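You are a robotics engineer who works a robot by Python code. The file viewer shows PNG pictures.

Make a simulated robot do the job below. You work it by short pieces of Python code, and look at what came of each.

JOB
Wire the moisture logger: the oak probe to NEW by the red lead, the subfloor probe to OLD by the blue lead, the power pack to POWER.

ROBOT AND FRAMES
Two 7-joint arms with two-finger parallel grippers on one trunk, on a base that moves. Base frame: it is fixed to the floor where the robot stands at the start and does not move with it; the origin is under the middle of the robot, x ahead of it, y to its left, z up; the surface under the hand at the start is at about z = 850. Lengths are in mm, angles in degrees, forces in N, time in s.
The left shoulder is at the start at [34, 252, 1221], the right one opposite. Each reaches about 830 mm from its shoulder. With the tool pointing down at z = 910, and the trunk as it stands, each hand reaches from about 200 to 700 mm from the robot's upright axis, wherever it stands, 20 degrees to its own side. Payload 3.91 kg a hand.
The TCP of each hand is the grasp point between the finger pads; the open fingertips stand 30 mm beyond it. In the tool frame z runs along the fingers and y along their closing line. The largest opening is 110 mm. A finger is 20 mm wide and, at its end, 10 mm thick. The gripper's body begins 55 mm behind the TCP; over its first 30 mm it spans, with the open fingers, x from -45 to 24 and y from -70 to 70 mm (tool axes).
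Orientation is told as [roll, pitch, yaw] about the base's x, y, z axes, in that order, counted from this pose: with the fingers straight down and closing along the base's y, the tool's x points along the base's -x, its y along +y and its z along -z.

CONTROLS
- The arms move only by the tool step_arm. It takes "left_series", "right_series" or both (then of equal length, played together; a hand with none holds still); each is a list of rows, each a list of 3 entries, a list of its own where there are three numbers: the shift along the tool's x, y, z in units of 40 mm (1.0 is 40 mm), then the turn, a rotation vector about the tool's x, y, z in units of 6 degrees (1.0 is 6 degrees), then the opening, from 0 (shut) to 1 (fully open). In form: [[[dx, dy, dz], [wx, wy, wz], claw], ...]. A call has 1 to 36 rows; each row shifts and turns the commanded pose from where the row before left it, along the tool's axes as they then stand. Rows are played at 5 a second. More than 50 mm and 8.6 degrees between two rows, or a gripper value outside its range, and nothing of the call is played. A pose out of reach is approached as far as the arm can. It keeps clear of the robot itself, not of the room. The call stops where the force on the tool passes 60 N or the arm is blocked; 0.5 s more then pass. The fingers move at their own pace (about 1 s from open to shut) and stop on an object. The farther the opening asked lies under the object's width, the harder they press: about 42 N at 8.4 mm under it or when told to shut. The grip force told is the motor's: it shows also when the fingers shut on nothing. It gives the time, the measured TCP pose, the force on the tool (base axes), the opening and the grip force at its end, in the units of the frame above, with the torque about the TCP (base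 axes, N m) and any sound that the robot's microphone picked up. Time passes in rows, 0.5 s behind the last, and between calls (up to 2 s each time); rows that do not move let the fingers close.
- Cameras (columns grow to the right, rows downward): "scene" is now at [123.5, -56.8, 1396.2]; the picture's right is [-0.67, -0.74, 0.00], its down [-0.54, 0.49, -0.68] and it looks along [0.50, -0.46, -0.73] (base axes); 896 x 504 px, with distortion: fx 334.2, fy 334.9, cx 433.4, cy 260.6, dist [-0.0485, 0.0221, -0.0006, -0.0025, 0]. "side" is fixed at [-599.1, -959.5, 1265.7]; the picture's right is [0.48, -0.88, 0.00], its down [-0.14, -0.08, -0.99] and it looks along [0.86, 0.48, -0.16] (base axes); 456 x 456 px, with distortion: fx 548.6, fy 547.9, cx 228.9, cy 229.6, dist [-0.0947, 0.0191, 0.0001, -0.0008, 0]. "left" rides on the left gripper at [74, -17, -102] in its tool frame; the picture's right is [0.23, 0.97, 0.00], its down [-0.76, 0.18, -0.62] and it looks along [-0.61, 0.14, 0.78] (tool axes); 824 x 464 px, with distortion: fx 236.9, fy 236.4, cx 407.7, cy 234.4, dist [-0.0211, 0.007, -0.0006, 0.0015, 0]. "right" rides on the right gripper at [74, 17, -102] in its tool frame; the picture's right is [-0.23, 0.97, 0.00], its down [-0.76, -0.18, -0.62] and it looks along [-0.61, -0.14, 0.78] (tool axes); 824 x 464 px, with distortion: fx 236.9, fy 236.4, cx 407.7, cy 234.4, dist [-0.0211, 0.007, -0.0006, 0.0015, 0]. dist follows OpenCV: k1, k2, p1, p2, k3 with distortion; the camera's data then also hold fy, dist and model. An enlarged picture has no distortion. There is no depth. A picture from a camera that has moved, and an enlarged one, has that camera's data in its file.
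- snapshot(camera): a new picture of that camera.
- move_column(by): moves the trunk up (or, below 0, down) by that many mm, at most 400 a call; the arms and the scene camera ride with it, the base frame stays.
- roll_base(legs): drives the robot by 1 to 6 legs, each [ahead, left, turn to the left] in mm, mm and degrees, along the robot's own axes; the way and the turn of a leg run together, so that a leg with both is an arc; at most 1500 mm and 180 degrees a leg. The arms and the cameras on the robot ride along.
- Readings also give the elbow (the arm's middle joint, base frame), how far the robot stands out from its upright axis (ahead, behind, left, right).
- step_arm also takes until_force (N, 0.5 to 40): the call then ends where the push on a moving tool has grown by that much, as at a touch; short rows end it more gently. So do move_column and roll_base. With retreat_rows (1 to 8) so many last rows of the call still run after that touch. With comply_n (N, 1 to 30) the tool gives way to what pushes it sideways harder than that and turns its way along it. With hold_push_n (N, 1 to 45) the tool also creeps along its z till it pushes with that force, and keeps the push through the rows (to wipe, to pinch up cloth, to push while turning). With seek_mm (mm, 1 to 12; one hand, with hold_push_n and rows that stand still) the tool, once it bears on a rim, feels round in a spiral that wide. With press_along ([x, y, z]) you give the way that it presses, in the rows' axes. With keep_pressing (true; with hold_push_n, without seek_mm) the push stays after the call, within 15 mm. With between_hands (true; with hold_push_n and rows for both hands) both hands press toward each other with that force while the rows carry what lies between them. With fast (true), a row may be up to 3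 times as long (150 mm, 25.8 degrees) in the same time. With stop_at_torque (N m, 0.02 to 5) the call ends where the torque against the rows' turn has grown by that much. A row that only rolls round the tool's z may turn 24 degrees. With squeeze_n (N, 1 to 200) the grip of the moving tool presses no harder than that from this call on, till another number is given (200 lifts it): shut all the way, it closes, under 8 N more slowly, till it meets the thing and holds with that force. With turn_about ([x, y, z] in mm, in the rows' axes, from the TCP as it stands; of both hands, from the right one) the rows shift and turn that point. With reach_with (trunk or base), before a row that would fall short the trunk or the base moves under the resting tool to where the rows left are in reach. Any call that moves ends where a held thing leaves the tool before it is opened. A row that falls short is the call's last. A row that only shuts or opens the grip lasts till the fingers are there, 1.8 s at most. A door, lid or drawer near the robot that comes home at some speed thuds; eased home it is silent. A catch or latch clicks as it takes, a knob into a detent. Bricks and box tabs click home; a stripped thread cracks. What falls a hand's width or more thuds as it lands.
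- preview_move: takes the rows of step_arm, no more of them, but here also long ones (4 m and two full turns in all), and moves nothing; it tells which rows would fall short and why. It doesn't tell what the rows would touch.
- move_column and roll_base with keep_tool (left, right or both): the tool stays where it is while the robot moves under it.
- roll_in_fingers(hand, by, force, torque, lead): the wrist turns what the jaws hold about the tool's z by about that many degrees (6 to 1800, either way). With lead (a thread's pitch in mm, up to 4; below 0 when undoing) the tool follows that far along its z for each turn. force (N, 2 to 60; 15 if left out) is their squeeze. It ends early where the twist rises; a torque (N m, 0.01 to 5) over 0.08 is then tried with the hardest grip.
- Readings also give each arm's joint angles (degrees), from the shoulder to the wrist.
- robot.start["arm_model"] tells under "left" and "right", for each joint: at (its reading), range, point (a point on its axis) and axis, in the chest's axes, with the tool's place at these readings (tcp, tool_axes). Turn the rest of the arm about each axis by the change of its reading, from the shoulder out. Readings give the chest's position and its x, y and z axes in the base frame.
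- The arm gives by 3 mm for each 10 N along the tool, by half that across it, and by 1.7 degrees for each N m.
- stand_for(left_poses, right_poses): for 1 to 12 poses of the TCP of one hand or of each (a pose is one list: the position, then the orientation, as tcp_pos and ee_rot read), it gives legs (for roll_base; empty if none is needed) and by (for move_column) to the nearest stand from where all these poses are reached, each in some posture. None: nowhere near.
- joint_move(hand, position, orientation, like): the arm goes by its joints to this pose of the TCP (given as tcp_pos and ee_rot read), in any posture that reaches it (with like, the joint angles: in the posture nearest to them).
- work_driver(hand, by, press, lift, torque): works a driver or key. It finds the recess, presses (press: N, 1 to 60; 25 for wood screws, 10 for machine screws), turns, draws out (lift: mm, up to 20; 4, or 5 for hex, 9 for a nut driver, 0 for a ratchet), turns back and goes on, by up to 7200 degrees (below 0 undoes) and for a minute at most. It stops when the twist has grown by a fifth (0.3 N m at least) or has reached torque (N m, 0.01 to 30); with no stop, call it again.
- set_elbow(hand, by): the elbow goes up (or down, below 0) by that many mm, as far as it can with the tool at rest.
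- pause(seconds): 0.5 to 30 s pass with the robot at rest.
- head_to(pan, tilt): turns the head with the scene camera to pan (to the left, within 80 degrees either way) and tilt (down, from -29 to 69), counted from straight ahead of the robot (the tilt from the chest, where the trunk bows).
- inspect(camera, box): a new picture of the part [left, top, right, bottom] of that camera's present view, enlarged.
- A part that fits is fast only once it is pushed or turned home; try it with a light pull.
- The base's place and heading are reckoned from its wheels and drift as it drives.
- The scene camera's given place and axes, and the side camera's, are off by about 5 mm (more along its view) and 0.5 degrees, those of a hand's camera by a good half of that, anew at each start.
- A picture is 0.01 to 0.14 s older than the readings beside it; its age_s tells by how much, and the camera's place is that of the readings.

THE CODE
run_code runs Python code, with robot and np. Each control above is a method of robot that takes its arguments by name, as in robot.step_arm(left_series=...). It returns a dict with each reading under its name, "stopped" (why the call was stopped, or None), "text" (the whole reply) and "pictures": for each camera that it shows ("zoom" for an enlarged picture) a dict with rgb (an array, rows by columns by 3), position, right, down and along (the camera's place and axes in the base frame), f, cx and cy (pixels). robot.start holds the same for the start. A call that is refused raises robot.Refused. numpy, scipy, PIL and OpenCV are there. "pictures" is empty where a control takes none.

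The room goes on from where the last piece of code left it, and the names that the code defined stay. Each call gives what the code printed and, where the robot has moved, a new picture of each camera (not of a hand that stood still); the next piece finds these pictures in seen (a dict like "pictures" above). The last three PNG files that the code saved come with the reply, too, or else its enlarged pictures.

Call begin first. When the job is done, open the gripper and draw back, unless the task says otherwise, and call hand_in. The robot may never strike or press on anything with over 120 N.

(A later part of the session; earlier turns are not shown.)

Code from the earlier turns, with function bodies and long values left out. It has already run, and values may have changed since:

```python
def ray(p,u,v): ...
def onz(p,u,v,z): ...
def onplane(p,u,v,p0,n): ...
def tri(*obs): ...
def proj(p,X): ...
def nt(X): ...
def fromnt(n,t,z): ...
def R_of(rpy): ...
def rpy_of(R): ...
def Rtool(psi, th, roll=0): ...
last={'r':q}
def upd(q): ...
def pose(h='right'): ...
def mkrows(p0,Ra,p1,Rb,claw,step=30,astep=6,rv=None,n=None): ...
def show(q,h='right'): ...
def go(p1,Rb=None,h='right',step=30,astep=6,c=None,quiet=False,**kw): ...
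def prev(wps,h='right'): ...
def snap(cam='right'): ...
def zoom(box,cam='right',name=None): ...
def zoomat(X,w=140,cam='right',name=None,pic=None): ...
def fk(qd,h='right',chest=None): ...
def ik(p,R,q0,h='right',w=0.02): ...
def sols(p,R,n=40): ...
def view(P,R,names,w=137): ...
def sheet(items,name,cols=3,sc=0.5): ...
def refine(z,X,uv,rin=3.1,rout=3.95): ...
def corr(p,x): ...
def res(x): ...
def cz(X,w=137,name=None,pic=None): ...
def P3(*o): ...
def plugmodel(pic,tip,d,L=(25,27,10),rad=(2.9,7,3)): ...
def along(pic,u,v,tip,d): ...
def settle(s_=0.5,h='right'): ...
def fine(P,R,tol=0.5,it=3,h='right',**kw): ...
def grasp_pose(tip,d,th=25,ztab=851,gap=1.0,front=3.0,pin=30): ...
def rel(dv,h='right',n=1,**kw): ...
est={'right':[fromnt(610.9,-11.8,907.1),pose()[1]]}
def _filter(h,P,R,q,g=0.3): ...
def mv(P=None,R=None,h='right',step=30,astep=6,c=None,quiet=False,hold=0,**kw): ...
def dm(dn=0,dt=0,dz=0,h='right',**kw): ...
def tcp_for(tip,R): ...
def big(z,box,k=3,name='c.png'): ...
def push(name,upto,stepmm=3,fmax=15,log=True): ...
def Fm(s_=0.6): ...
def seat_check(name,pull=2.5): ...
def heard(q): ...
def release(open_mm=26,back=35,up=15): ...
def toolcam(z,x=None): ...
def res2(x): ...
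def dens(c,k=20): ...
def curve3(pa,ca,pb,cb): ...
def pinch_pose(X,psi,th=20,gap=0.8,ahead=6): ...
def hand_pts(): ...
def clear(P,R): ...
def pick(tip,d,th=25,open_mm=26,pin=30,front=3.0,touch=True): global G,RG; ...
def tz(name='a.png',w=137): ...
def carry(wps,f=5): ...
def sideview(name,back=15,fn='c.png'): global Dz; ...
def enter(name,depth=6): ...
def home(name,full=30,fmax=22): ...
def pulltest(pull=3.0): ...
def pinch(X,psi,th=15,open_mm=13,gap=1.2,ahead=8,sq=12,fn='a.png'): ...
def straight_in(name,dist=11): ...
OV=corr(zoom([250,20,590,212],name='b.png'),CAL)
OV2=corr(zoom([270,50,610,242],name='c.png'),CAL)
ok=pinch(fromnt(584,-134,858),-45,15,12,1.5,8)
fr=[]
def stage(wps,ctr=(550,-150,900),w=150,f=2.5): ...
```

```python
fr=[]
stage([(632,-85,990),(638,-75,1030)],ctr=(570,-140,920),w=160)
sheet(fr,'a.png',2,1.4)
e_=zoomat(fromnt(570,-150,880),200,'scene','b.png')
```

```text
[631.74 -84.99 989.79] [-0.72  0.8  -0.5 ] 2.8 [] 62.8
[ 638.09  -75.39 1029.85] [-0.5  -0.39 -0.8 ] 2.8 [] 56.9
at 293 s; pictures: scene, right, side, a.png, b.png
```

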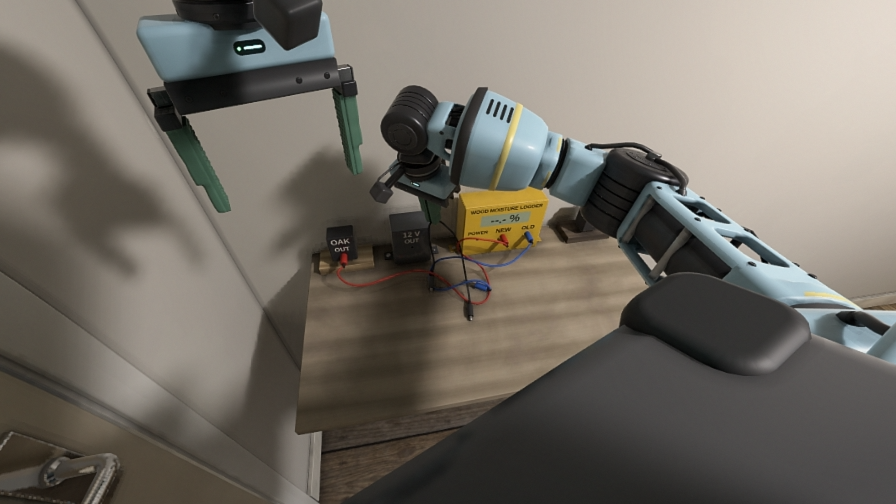

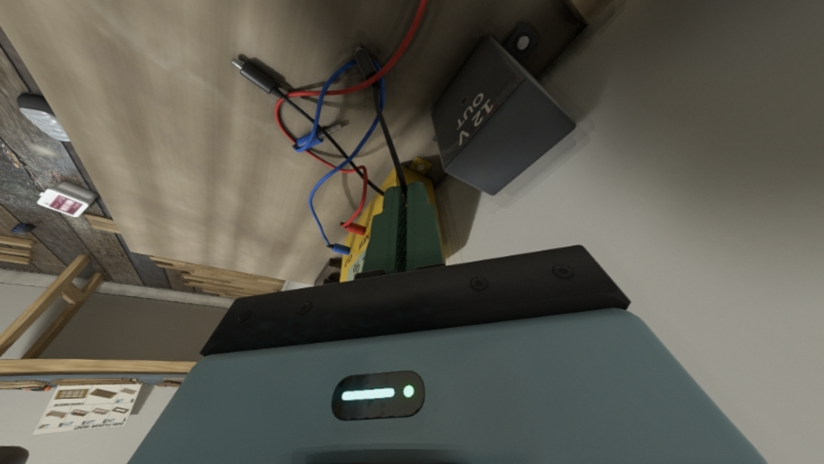

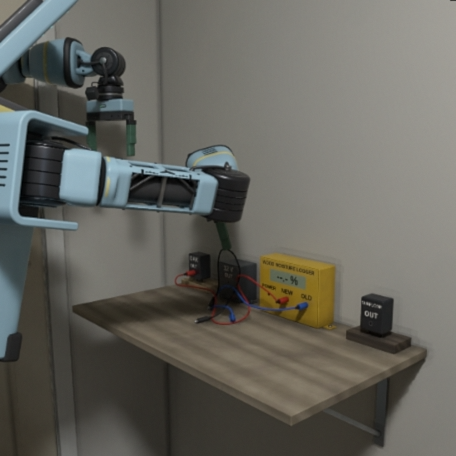

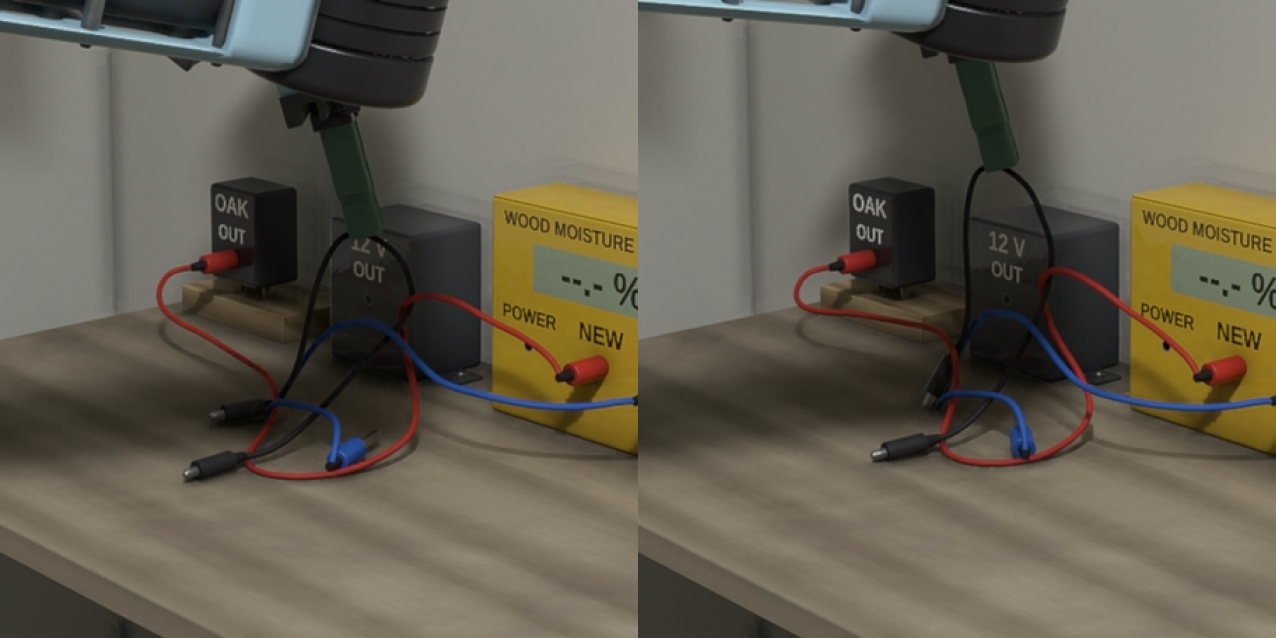

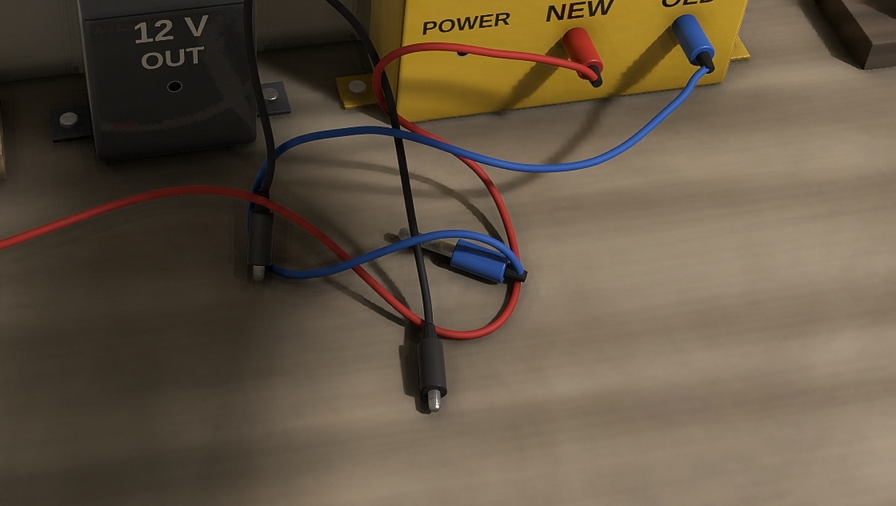

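```python
fr=[]
stage([(638,-72,1055),(635,-70,1085)],ctr=(580,-140,940),w=160,f=2.0)
sheet(fr,'a.png',2,1.4)
e_=zoomat(fromnt(590,-150,890),200,'scene','b.png')
```

```text
[ 638.48  -72.25 1054.76] [-0.95 -0.03 -1.4 ] 2.8 [] 56.9
[ 634.66  -69.72 1085.18] [-0.37 -0.45 -0.7 ] 2.8 [] 59.9
at 299 s; pictures: scene, right, side, a.png, b.png
```

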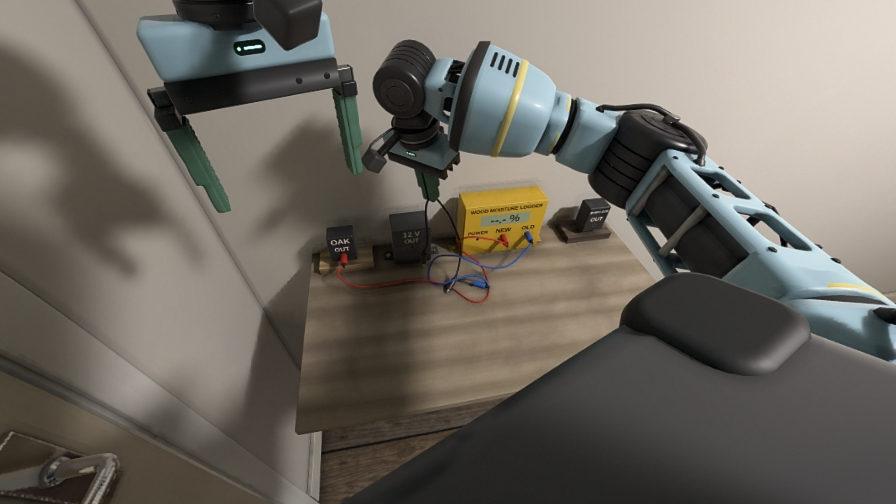

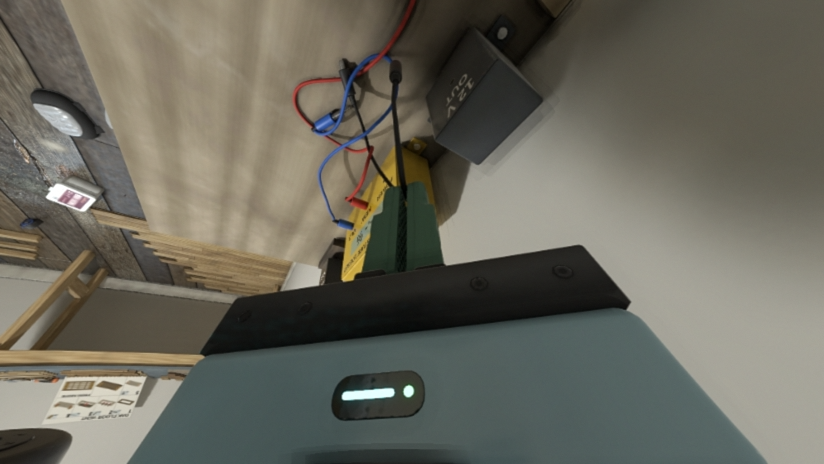

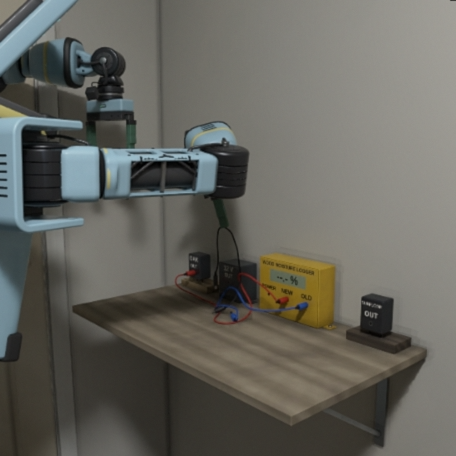

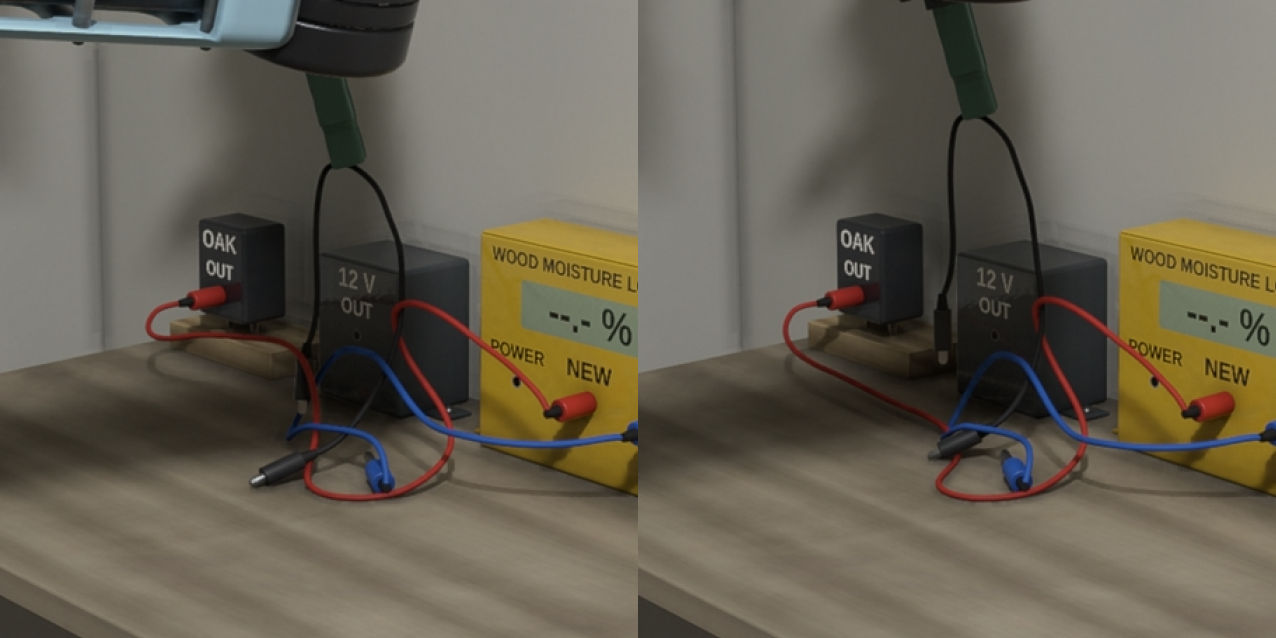

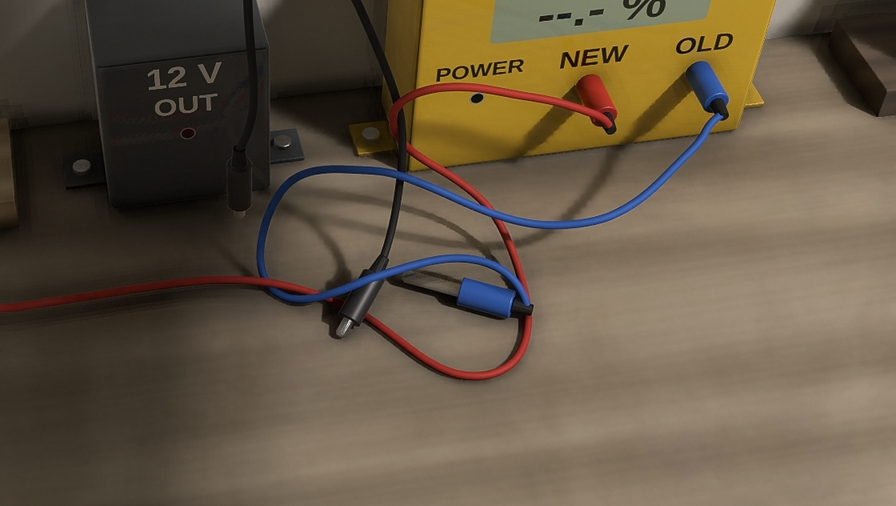

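```python
fr=[]
stage([(630,-75,1120),(625,-85,1155),(615,-100,1190),(610,-110,1215)],ctr=(590,-140,960),w=170,f=2.0)
sheet(fr,'a.png',2,1.2)
e_=zoomat(fromnt(590,-150,890),200,'scene','b.png')
```

```text
[ 630.32  -75.48 1120.24] [ 0.44  0.26 -0.2 ] 2.8 [] 65.0
[ 624.75  -85.05 1154.97] [ 0.31  0.32 -0.8 ] 2.8 [] 70.0
[ 615.15 -100.42 1189.88] [-0.05  0.73  0.1 ] 2.8 [] 80.0
[ 610.28 -110.06 1214.91] [ 0.15  0.48 -0.1 ] 2.8 [] 85.1
at 311 s; pictures: scene, right, side, a.png, b.png
```

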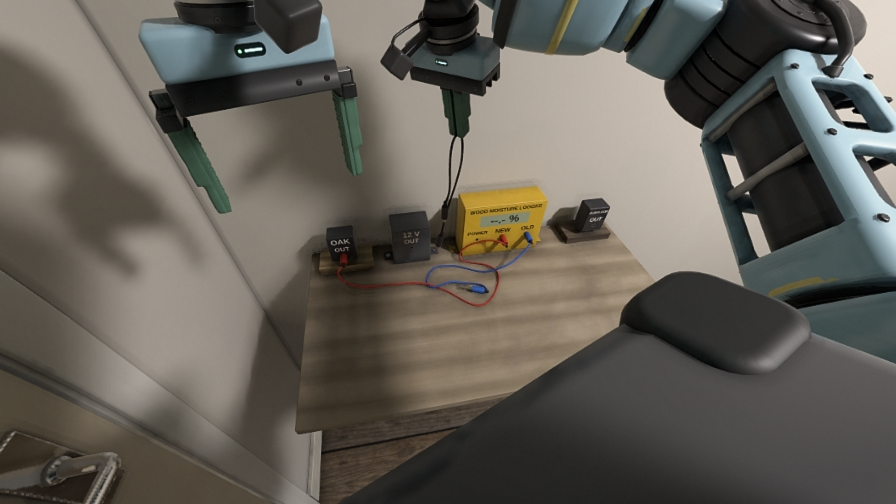

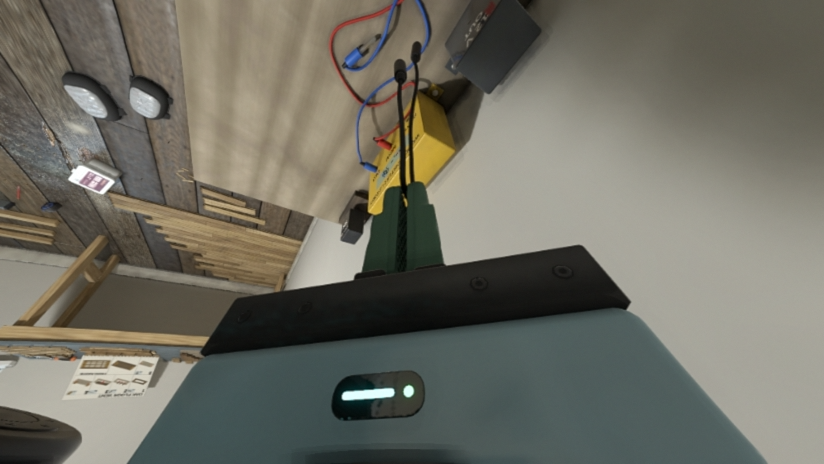

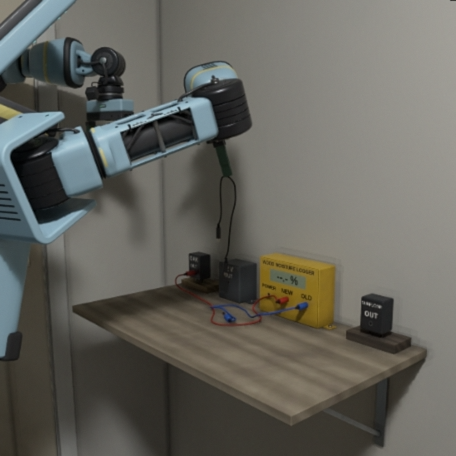

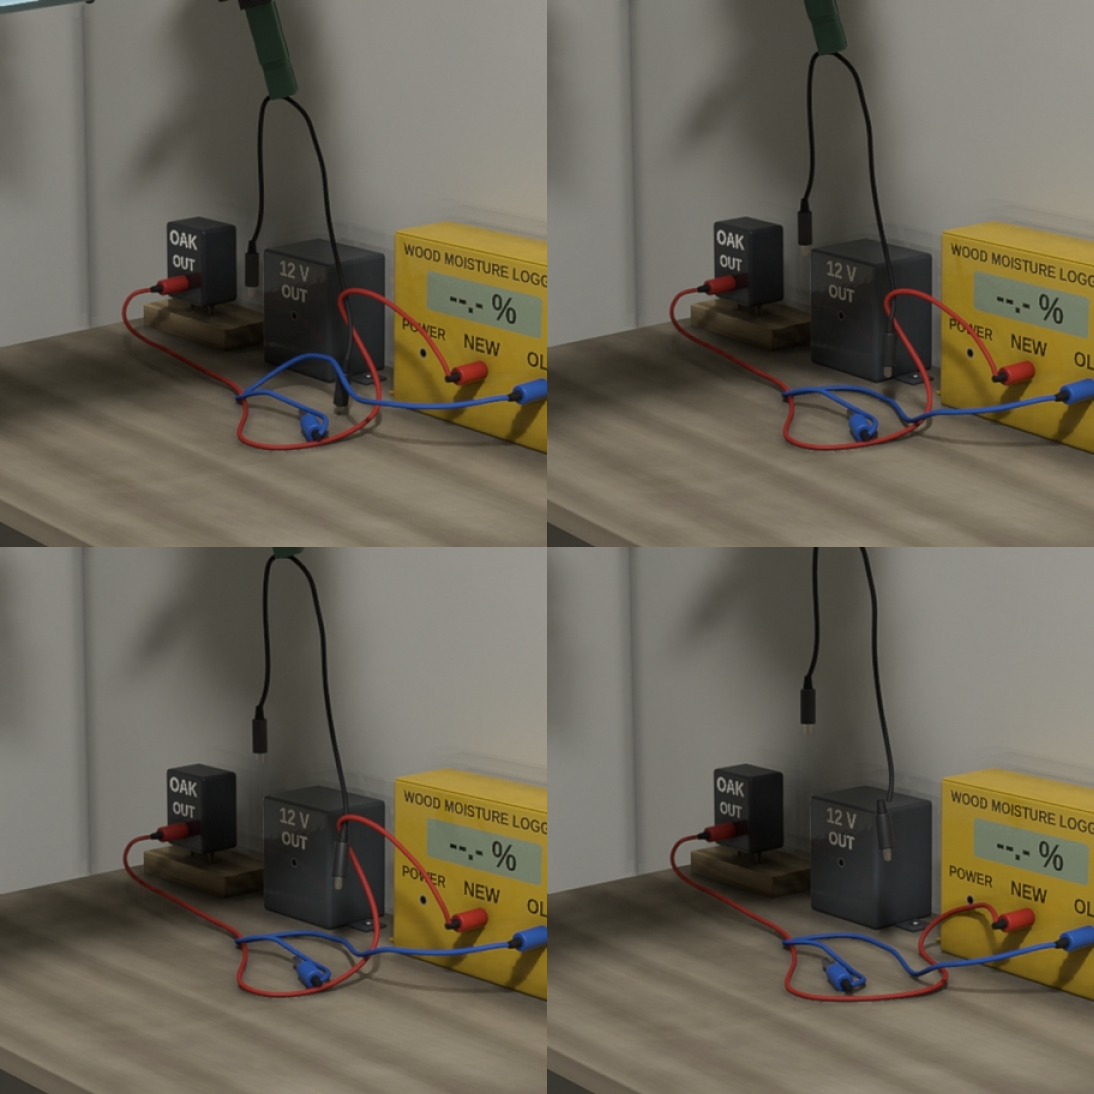

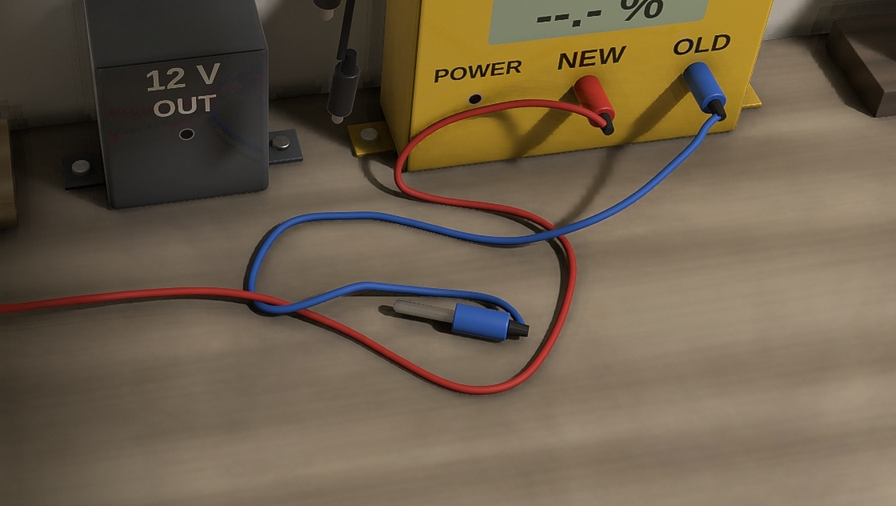

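```python
pv=prev([(fromnt(560,-130,1215),Rtool(-25,10)),(fromnt(470,-120,1195),Rtool(0,5)),(fromnt(440,-100,1170),Rtool(0,5)),(fromnt(440,-330,900),Rtool(0,5))])
fr=[]
stage([(560,-130,1215,-25,10),(470,-120,1200,0,5)],ctr=(480,-120,1020),w=220,f=3)
settle(1.5)
sd_=zoomat(fromnt(470,-120,1020),220,'side','a.png')
e_=zoomat(fromnt(470,-120,1000),260,'scene','b.png')
```

```text
7 every row is in reach
[ 559.92 -129.93 1214.91] [-0.49  0.46 -0.8 ] 2.8 [] 145.4
[ 470.44 -120.16 1199.97] [ 0.68 -0.39 -0.6 ] 2.8 [] 238.8
at 324 s; pictures: scene, right, side, a.png, b.png
```

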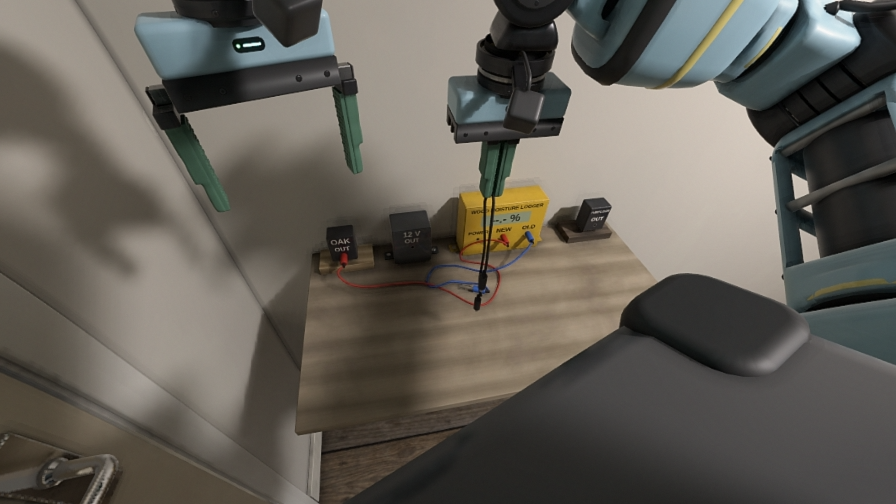

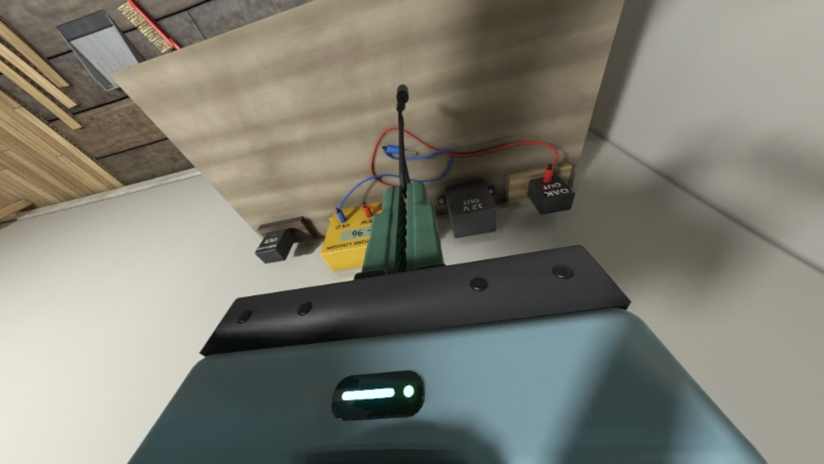

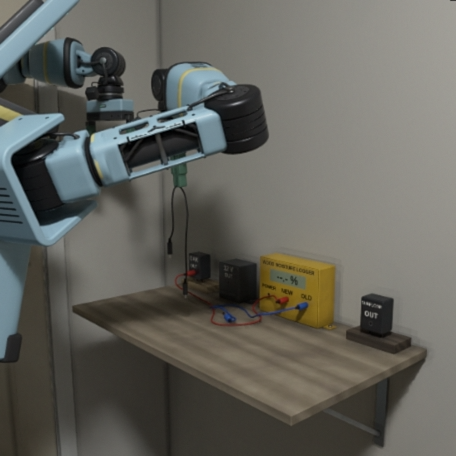

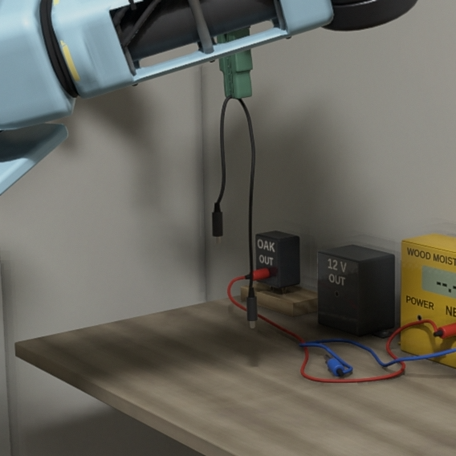

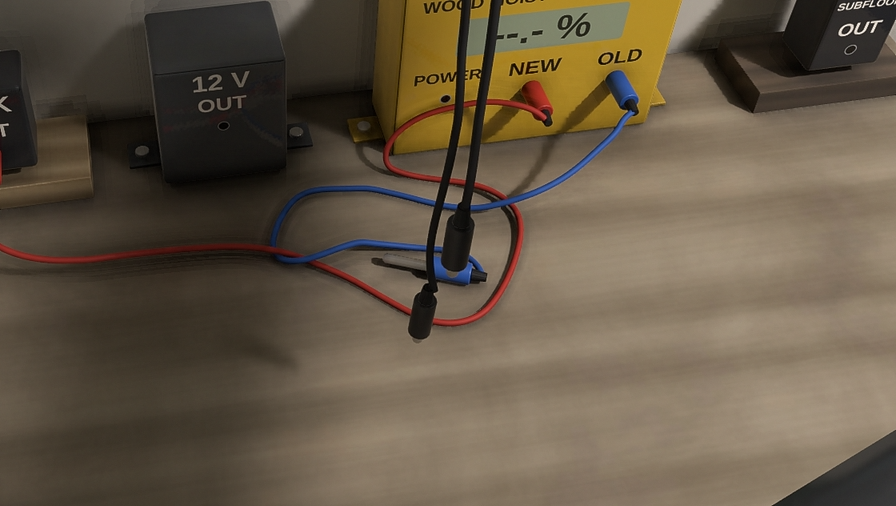

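```python
fr=[]
stage([(440,-85,1165),(440,-105,1140),(440,-200,1050),(440,-290,960),(440,-345,888)],ctr=(440,-200,950),w=220,f=3)
sheet(fr[1:],'a.png',2,1.2)
```

```text
[ 439.98  -84.76 1164.91] [ 0.15  0.48 -0.5 ] 2.8 [] 268.8
[ 440.35 -105.14 1140.03] [ 1.    0.47 -1.  ] 2.8 [] 268.6
[ 440.19 -200.05 1049.76] [-0.08  0.5  -1.  ] 2.8 [] 240.3
[ 439.57 -289.84  960.09] [-0.77  0.36 -0.2 ] 3.2 [] 161.9
[ 439.75 -344.81  887.97] [-0.14  1.55 -0.8 ] 3.2 [] 89.9
at 348 s; pictures: scene, right, side, a.png
```

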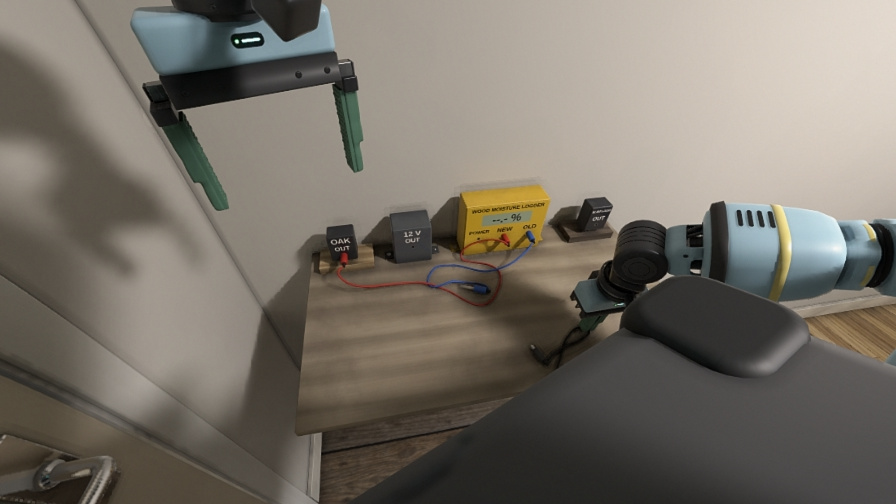

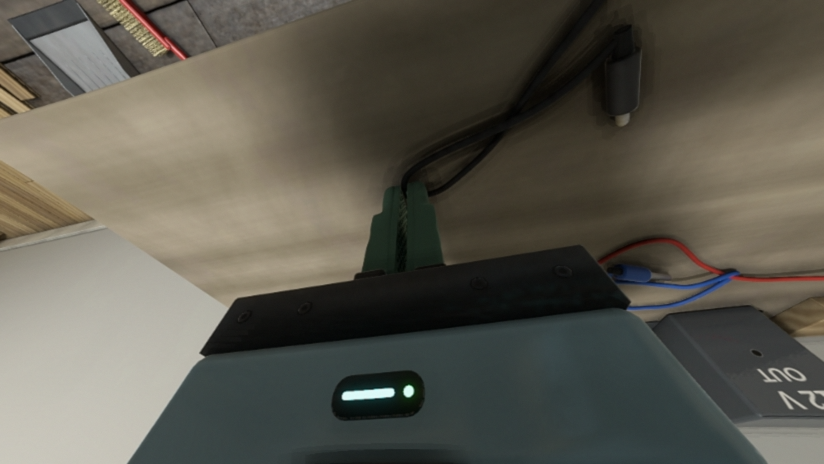

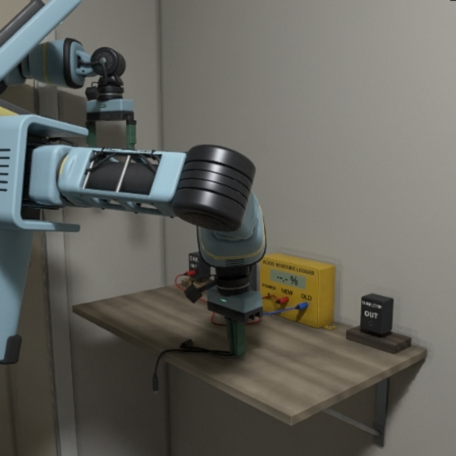

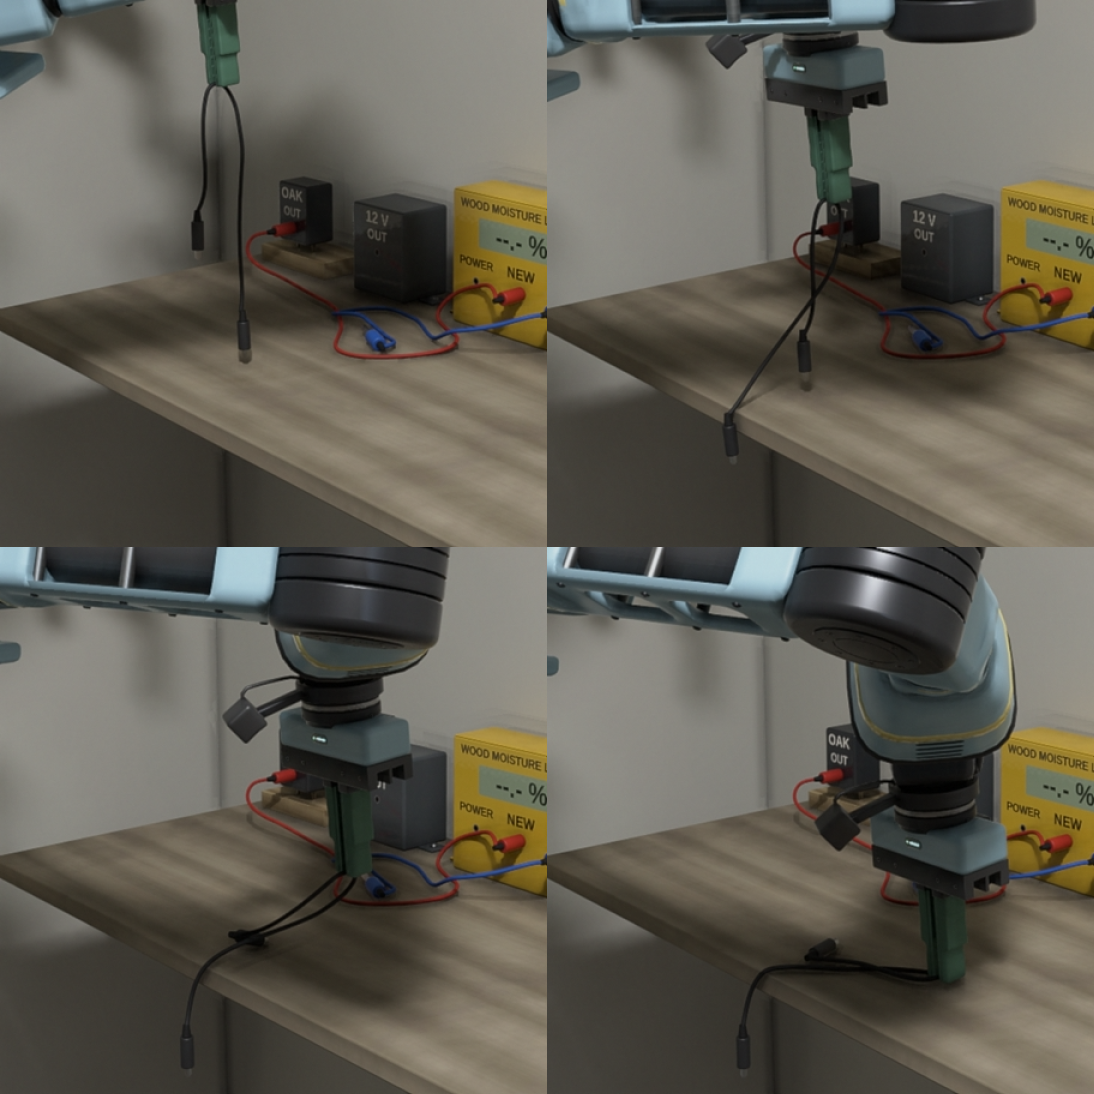

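```python
fr=[]
stage([(450,-290,980),(455,-210,1080),(455,-130,1185)],ctr=(430,-200,950),w=240,f=3)
settle(2)
fr.append(zoomat(fromnt(450,-130,1000),220,'side')['rgb'])
sheet(fr,'a.png',2,1.2)
```

```text
[ 449.6  -289.41  979.19] [0.23 0.83 0.2 ] 3.3 [] 181.9
[ 454.6  -210.25 1079.64] [ 0.56 -0.97 -0.4 ] 3.3 [] 245.9
[ 454.33 -129.55 1185.21] [-0.08  0.5  -0.2 ] 3.3 [] 253.6
at 367 s; pictures: scene, right, side, a.png
```

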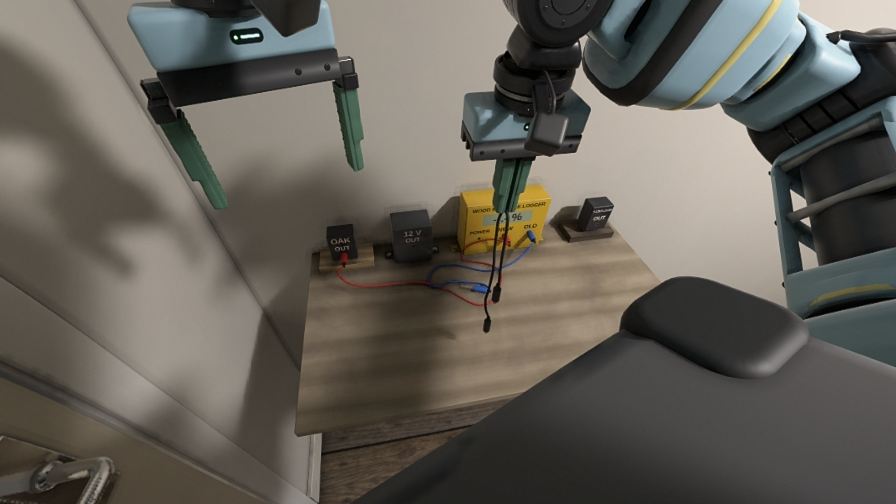

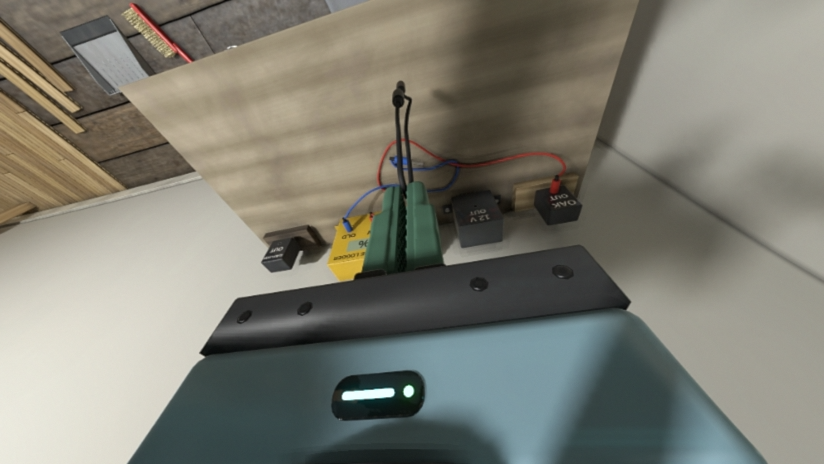

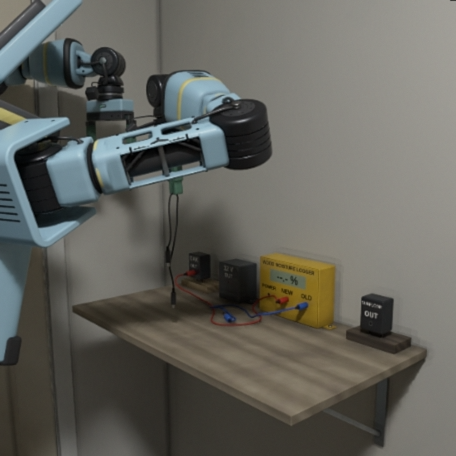

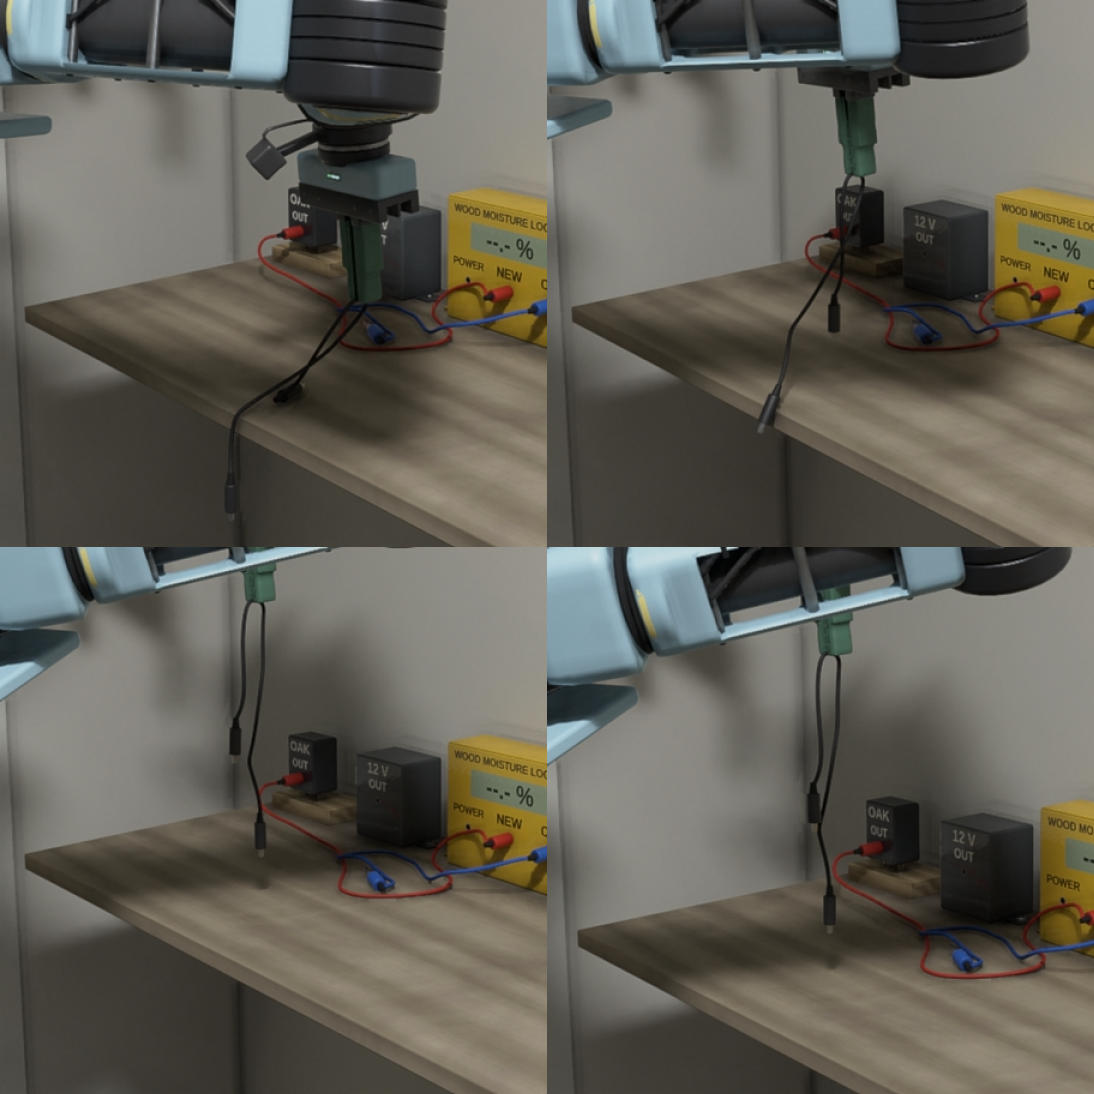

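```python
fr=[]
t0=-95
stage([(460,t0,1165),(460,t0-10,1150)],ctr=(450,-130,980),w=220,f=3);fr=[]
stage([(460,t0-70,1138),(460,t0-125,1117),(460,t0-175,1083),(460,t0-207,1053)],ctr=(450,-190,970),w=220,f=3)
sheet(fr,'a.png',2,1.2)
```

```text
[ 459.42  -95.56 1165.39] [-0.15 -0.16 -0.7 ] 3.3 [] 248.7
[ 459.63 -104.63 1149.7 ] [-0.85  0.01 -0.1 ] 3.3 [] 248.7
[ 459.97 -164.76 1138.39] [ 0.64 -0.3  -0.7 ] 3.3 [] 248.7
[ 460.26 -219.85 1117.15] [ 0.51 -0.24 -1.4 ] 3.3 [] 248.7
[ 460.09 -270.43 1082.85] [ 0.29 -0.21  0.2 ] 3.3 [] 244.3
[ 460.4  -302.55 1052.46] [ 0.29  0.96 -0.2 ] 3.3 [] 225.4
at 386 s; pictures: scene, right, side, a.png
```

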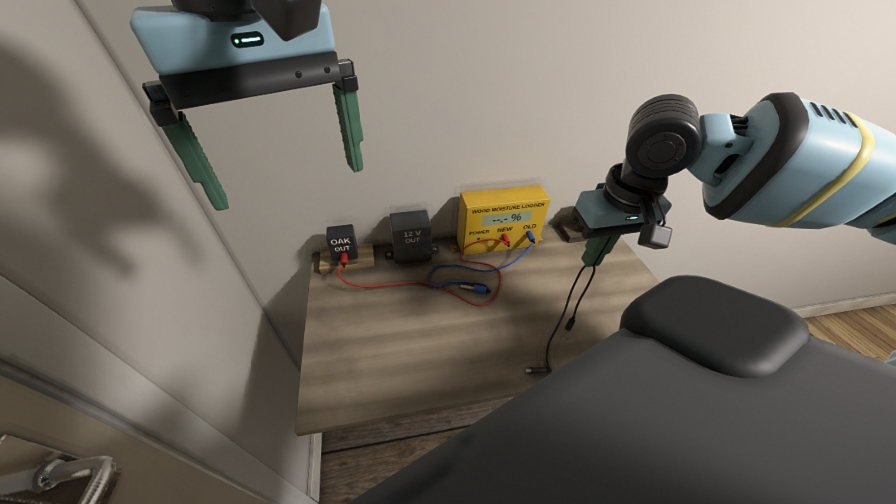

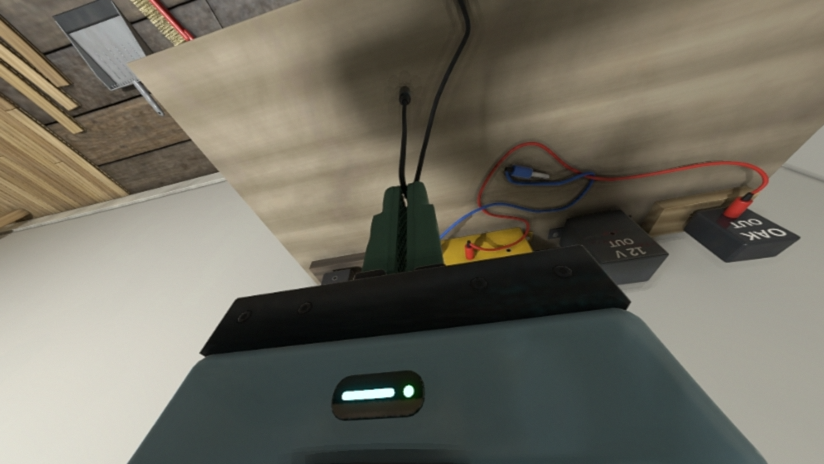

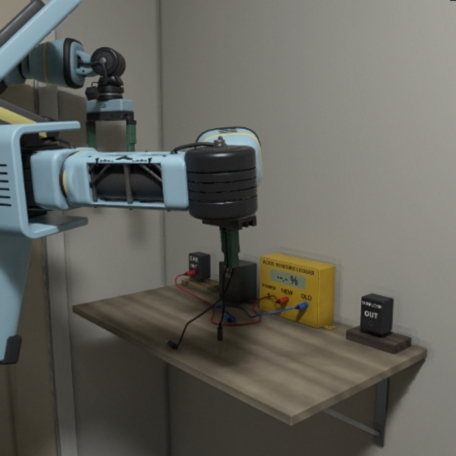

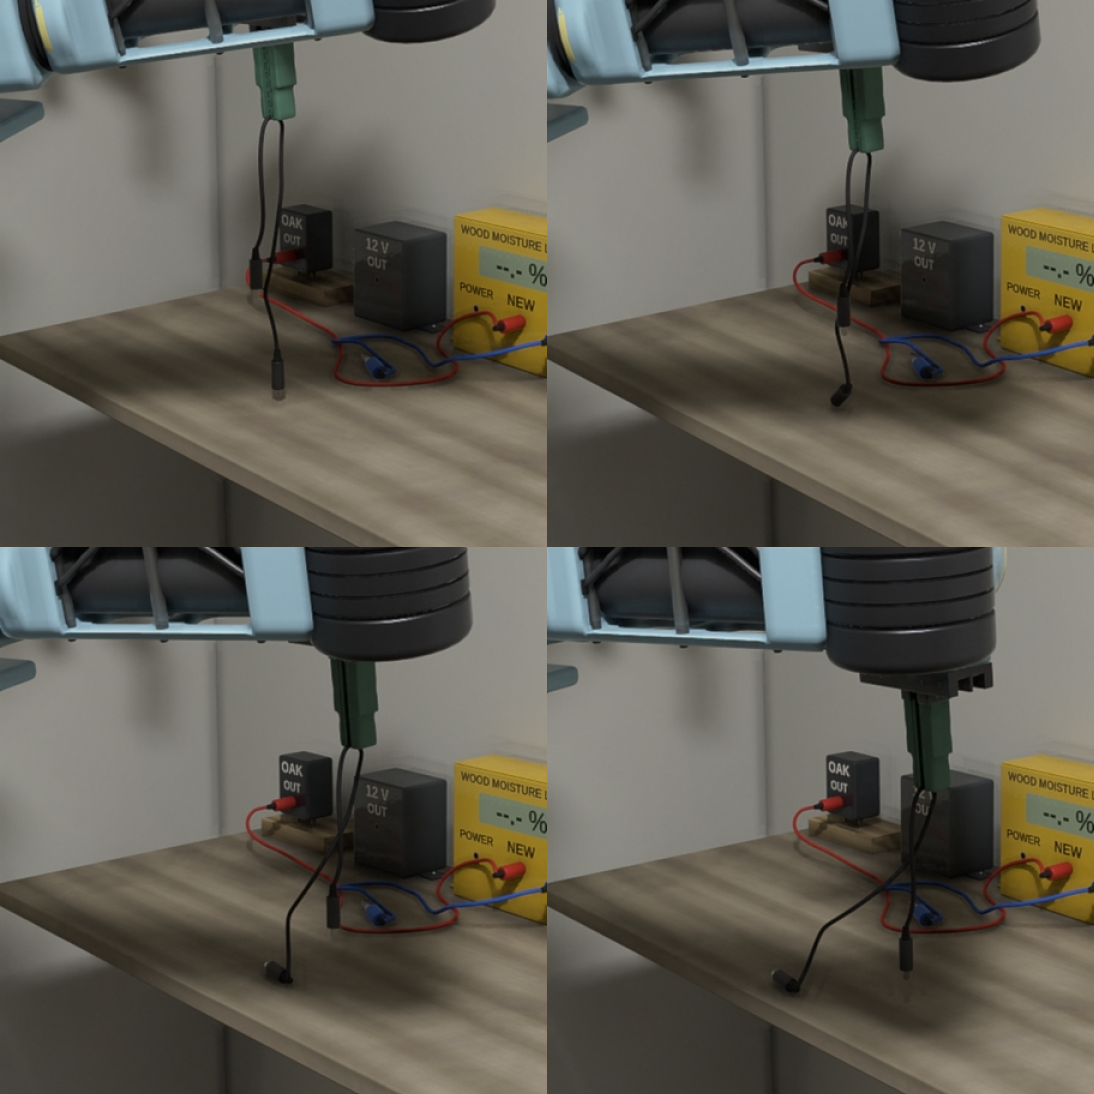

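```python
fr=[]
stage([(520,-320,1048),(560,-360,1020),(575,-400,985)],ctr=(470,-290,940),w=220,f=3)
sheet(fr,'a.png',2,1.2)
```

```text
[ 520.17 -319.76 1048.12] [-0.42  0.27 -1.1 ] 3.3 [] 176.5
[ 560.23 -360.2  1020.15] [-0.57  0.11 -0.2 ] 3.3 [] 128.8
[ 574.99 -399.54  985.15] [0.08 0.67 0.  ] 3.2 [] 98.7
at 396 s; pictures: scene, right, side, a.png
```

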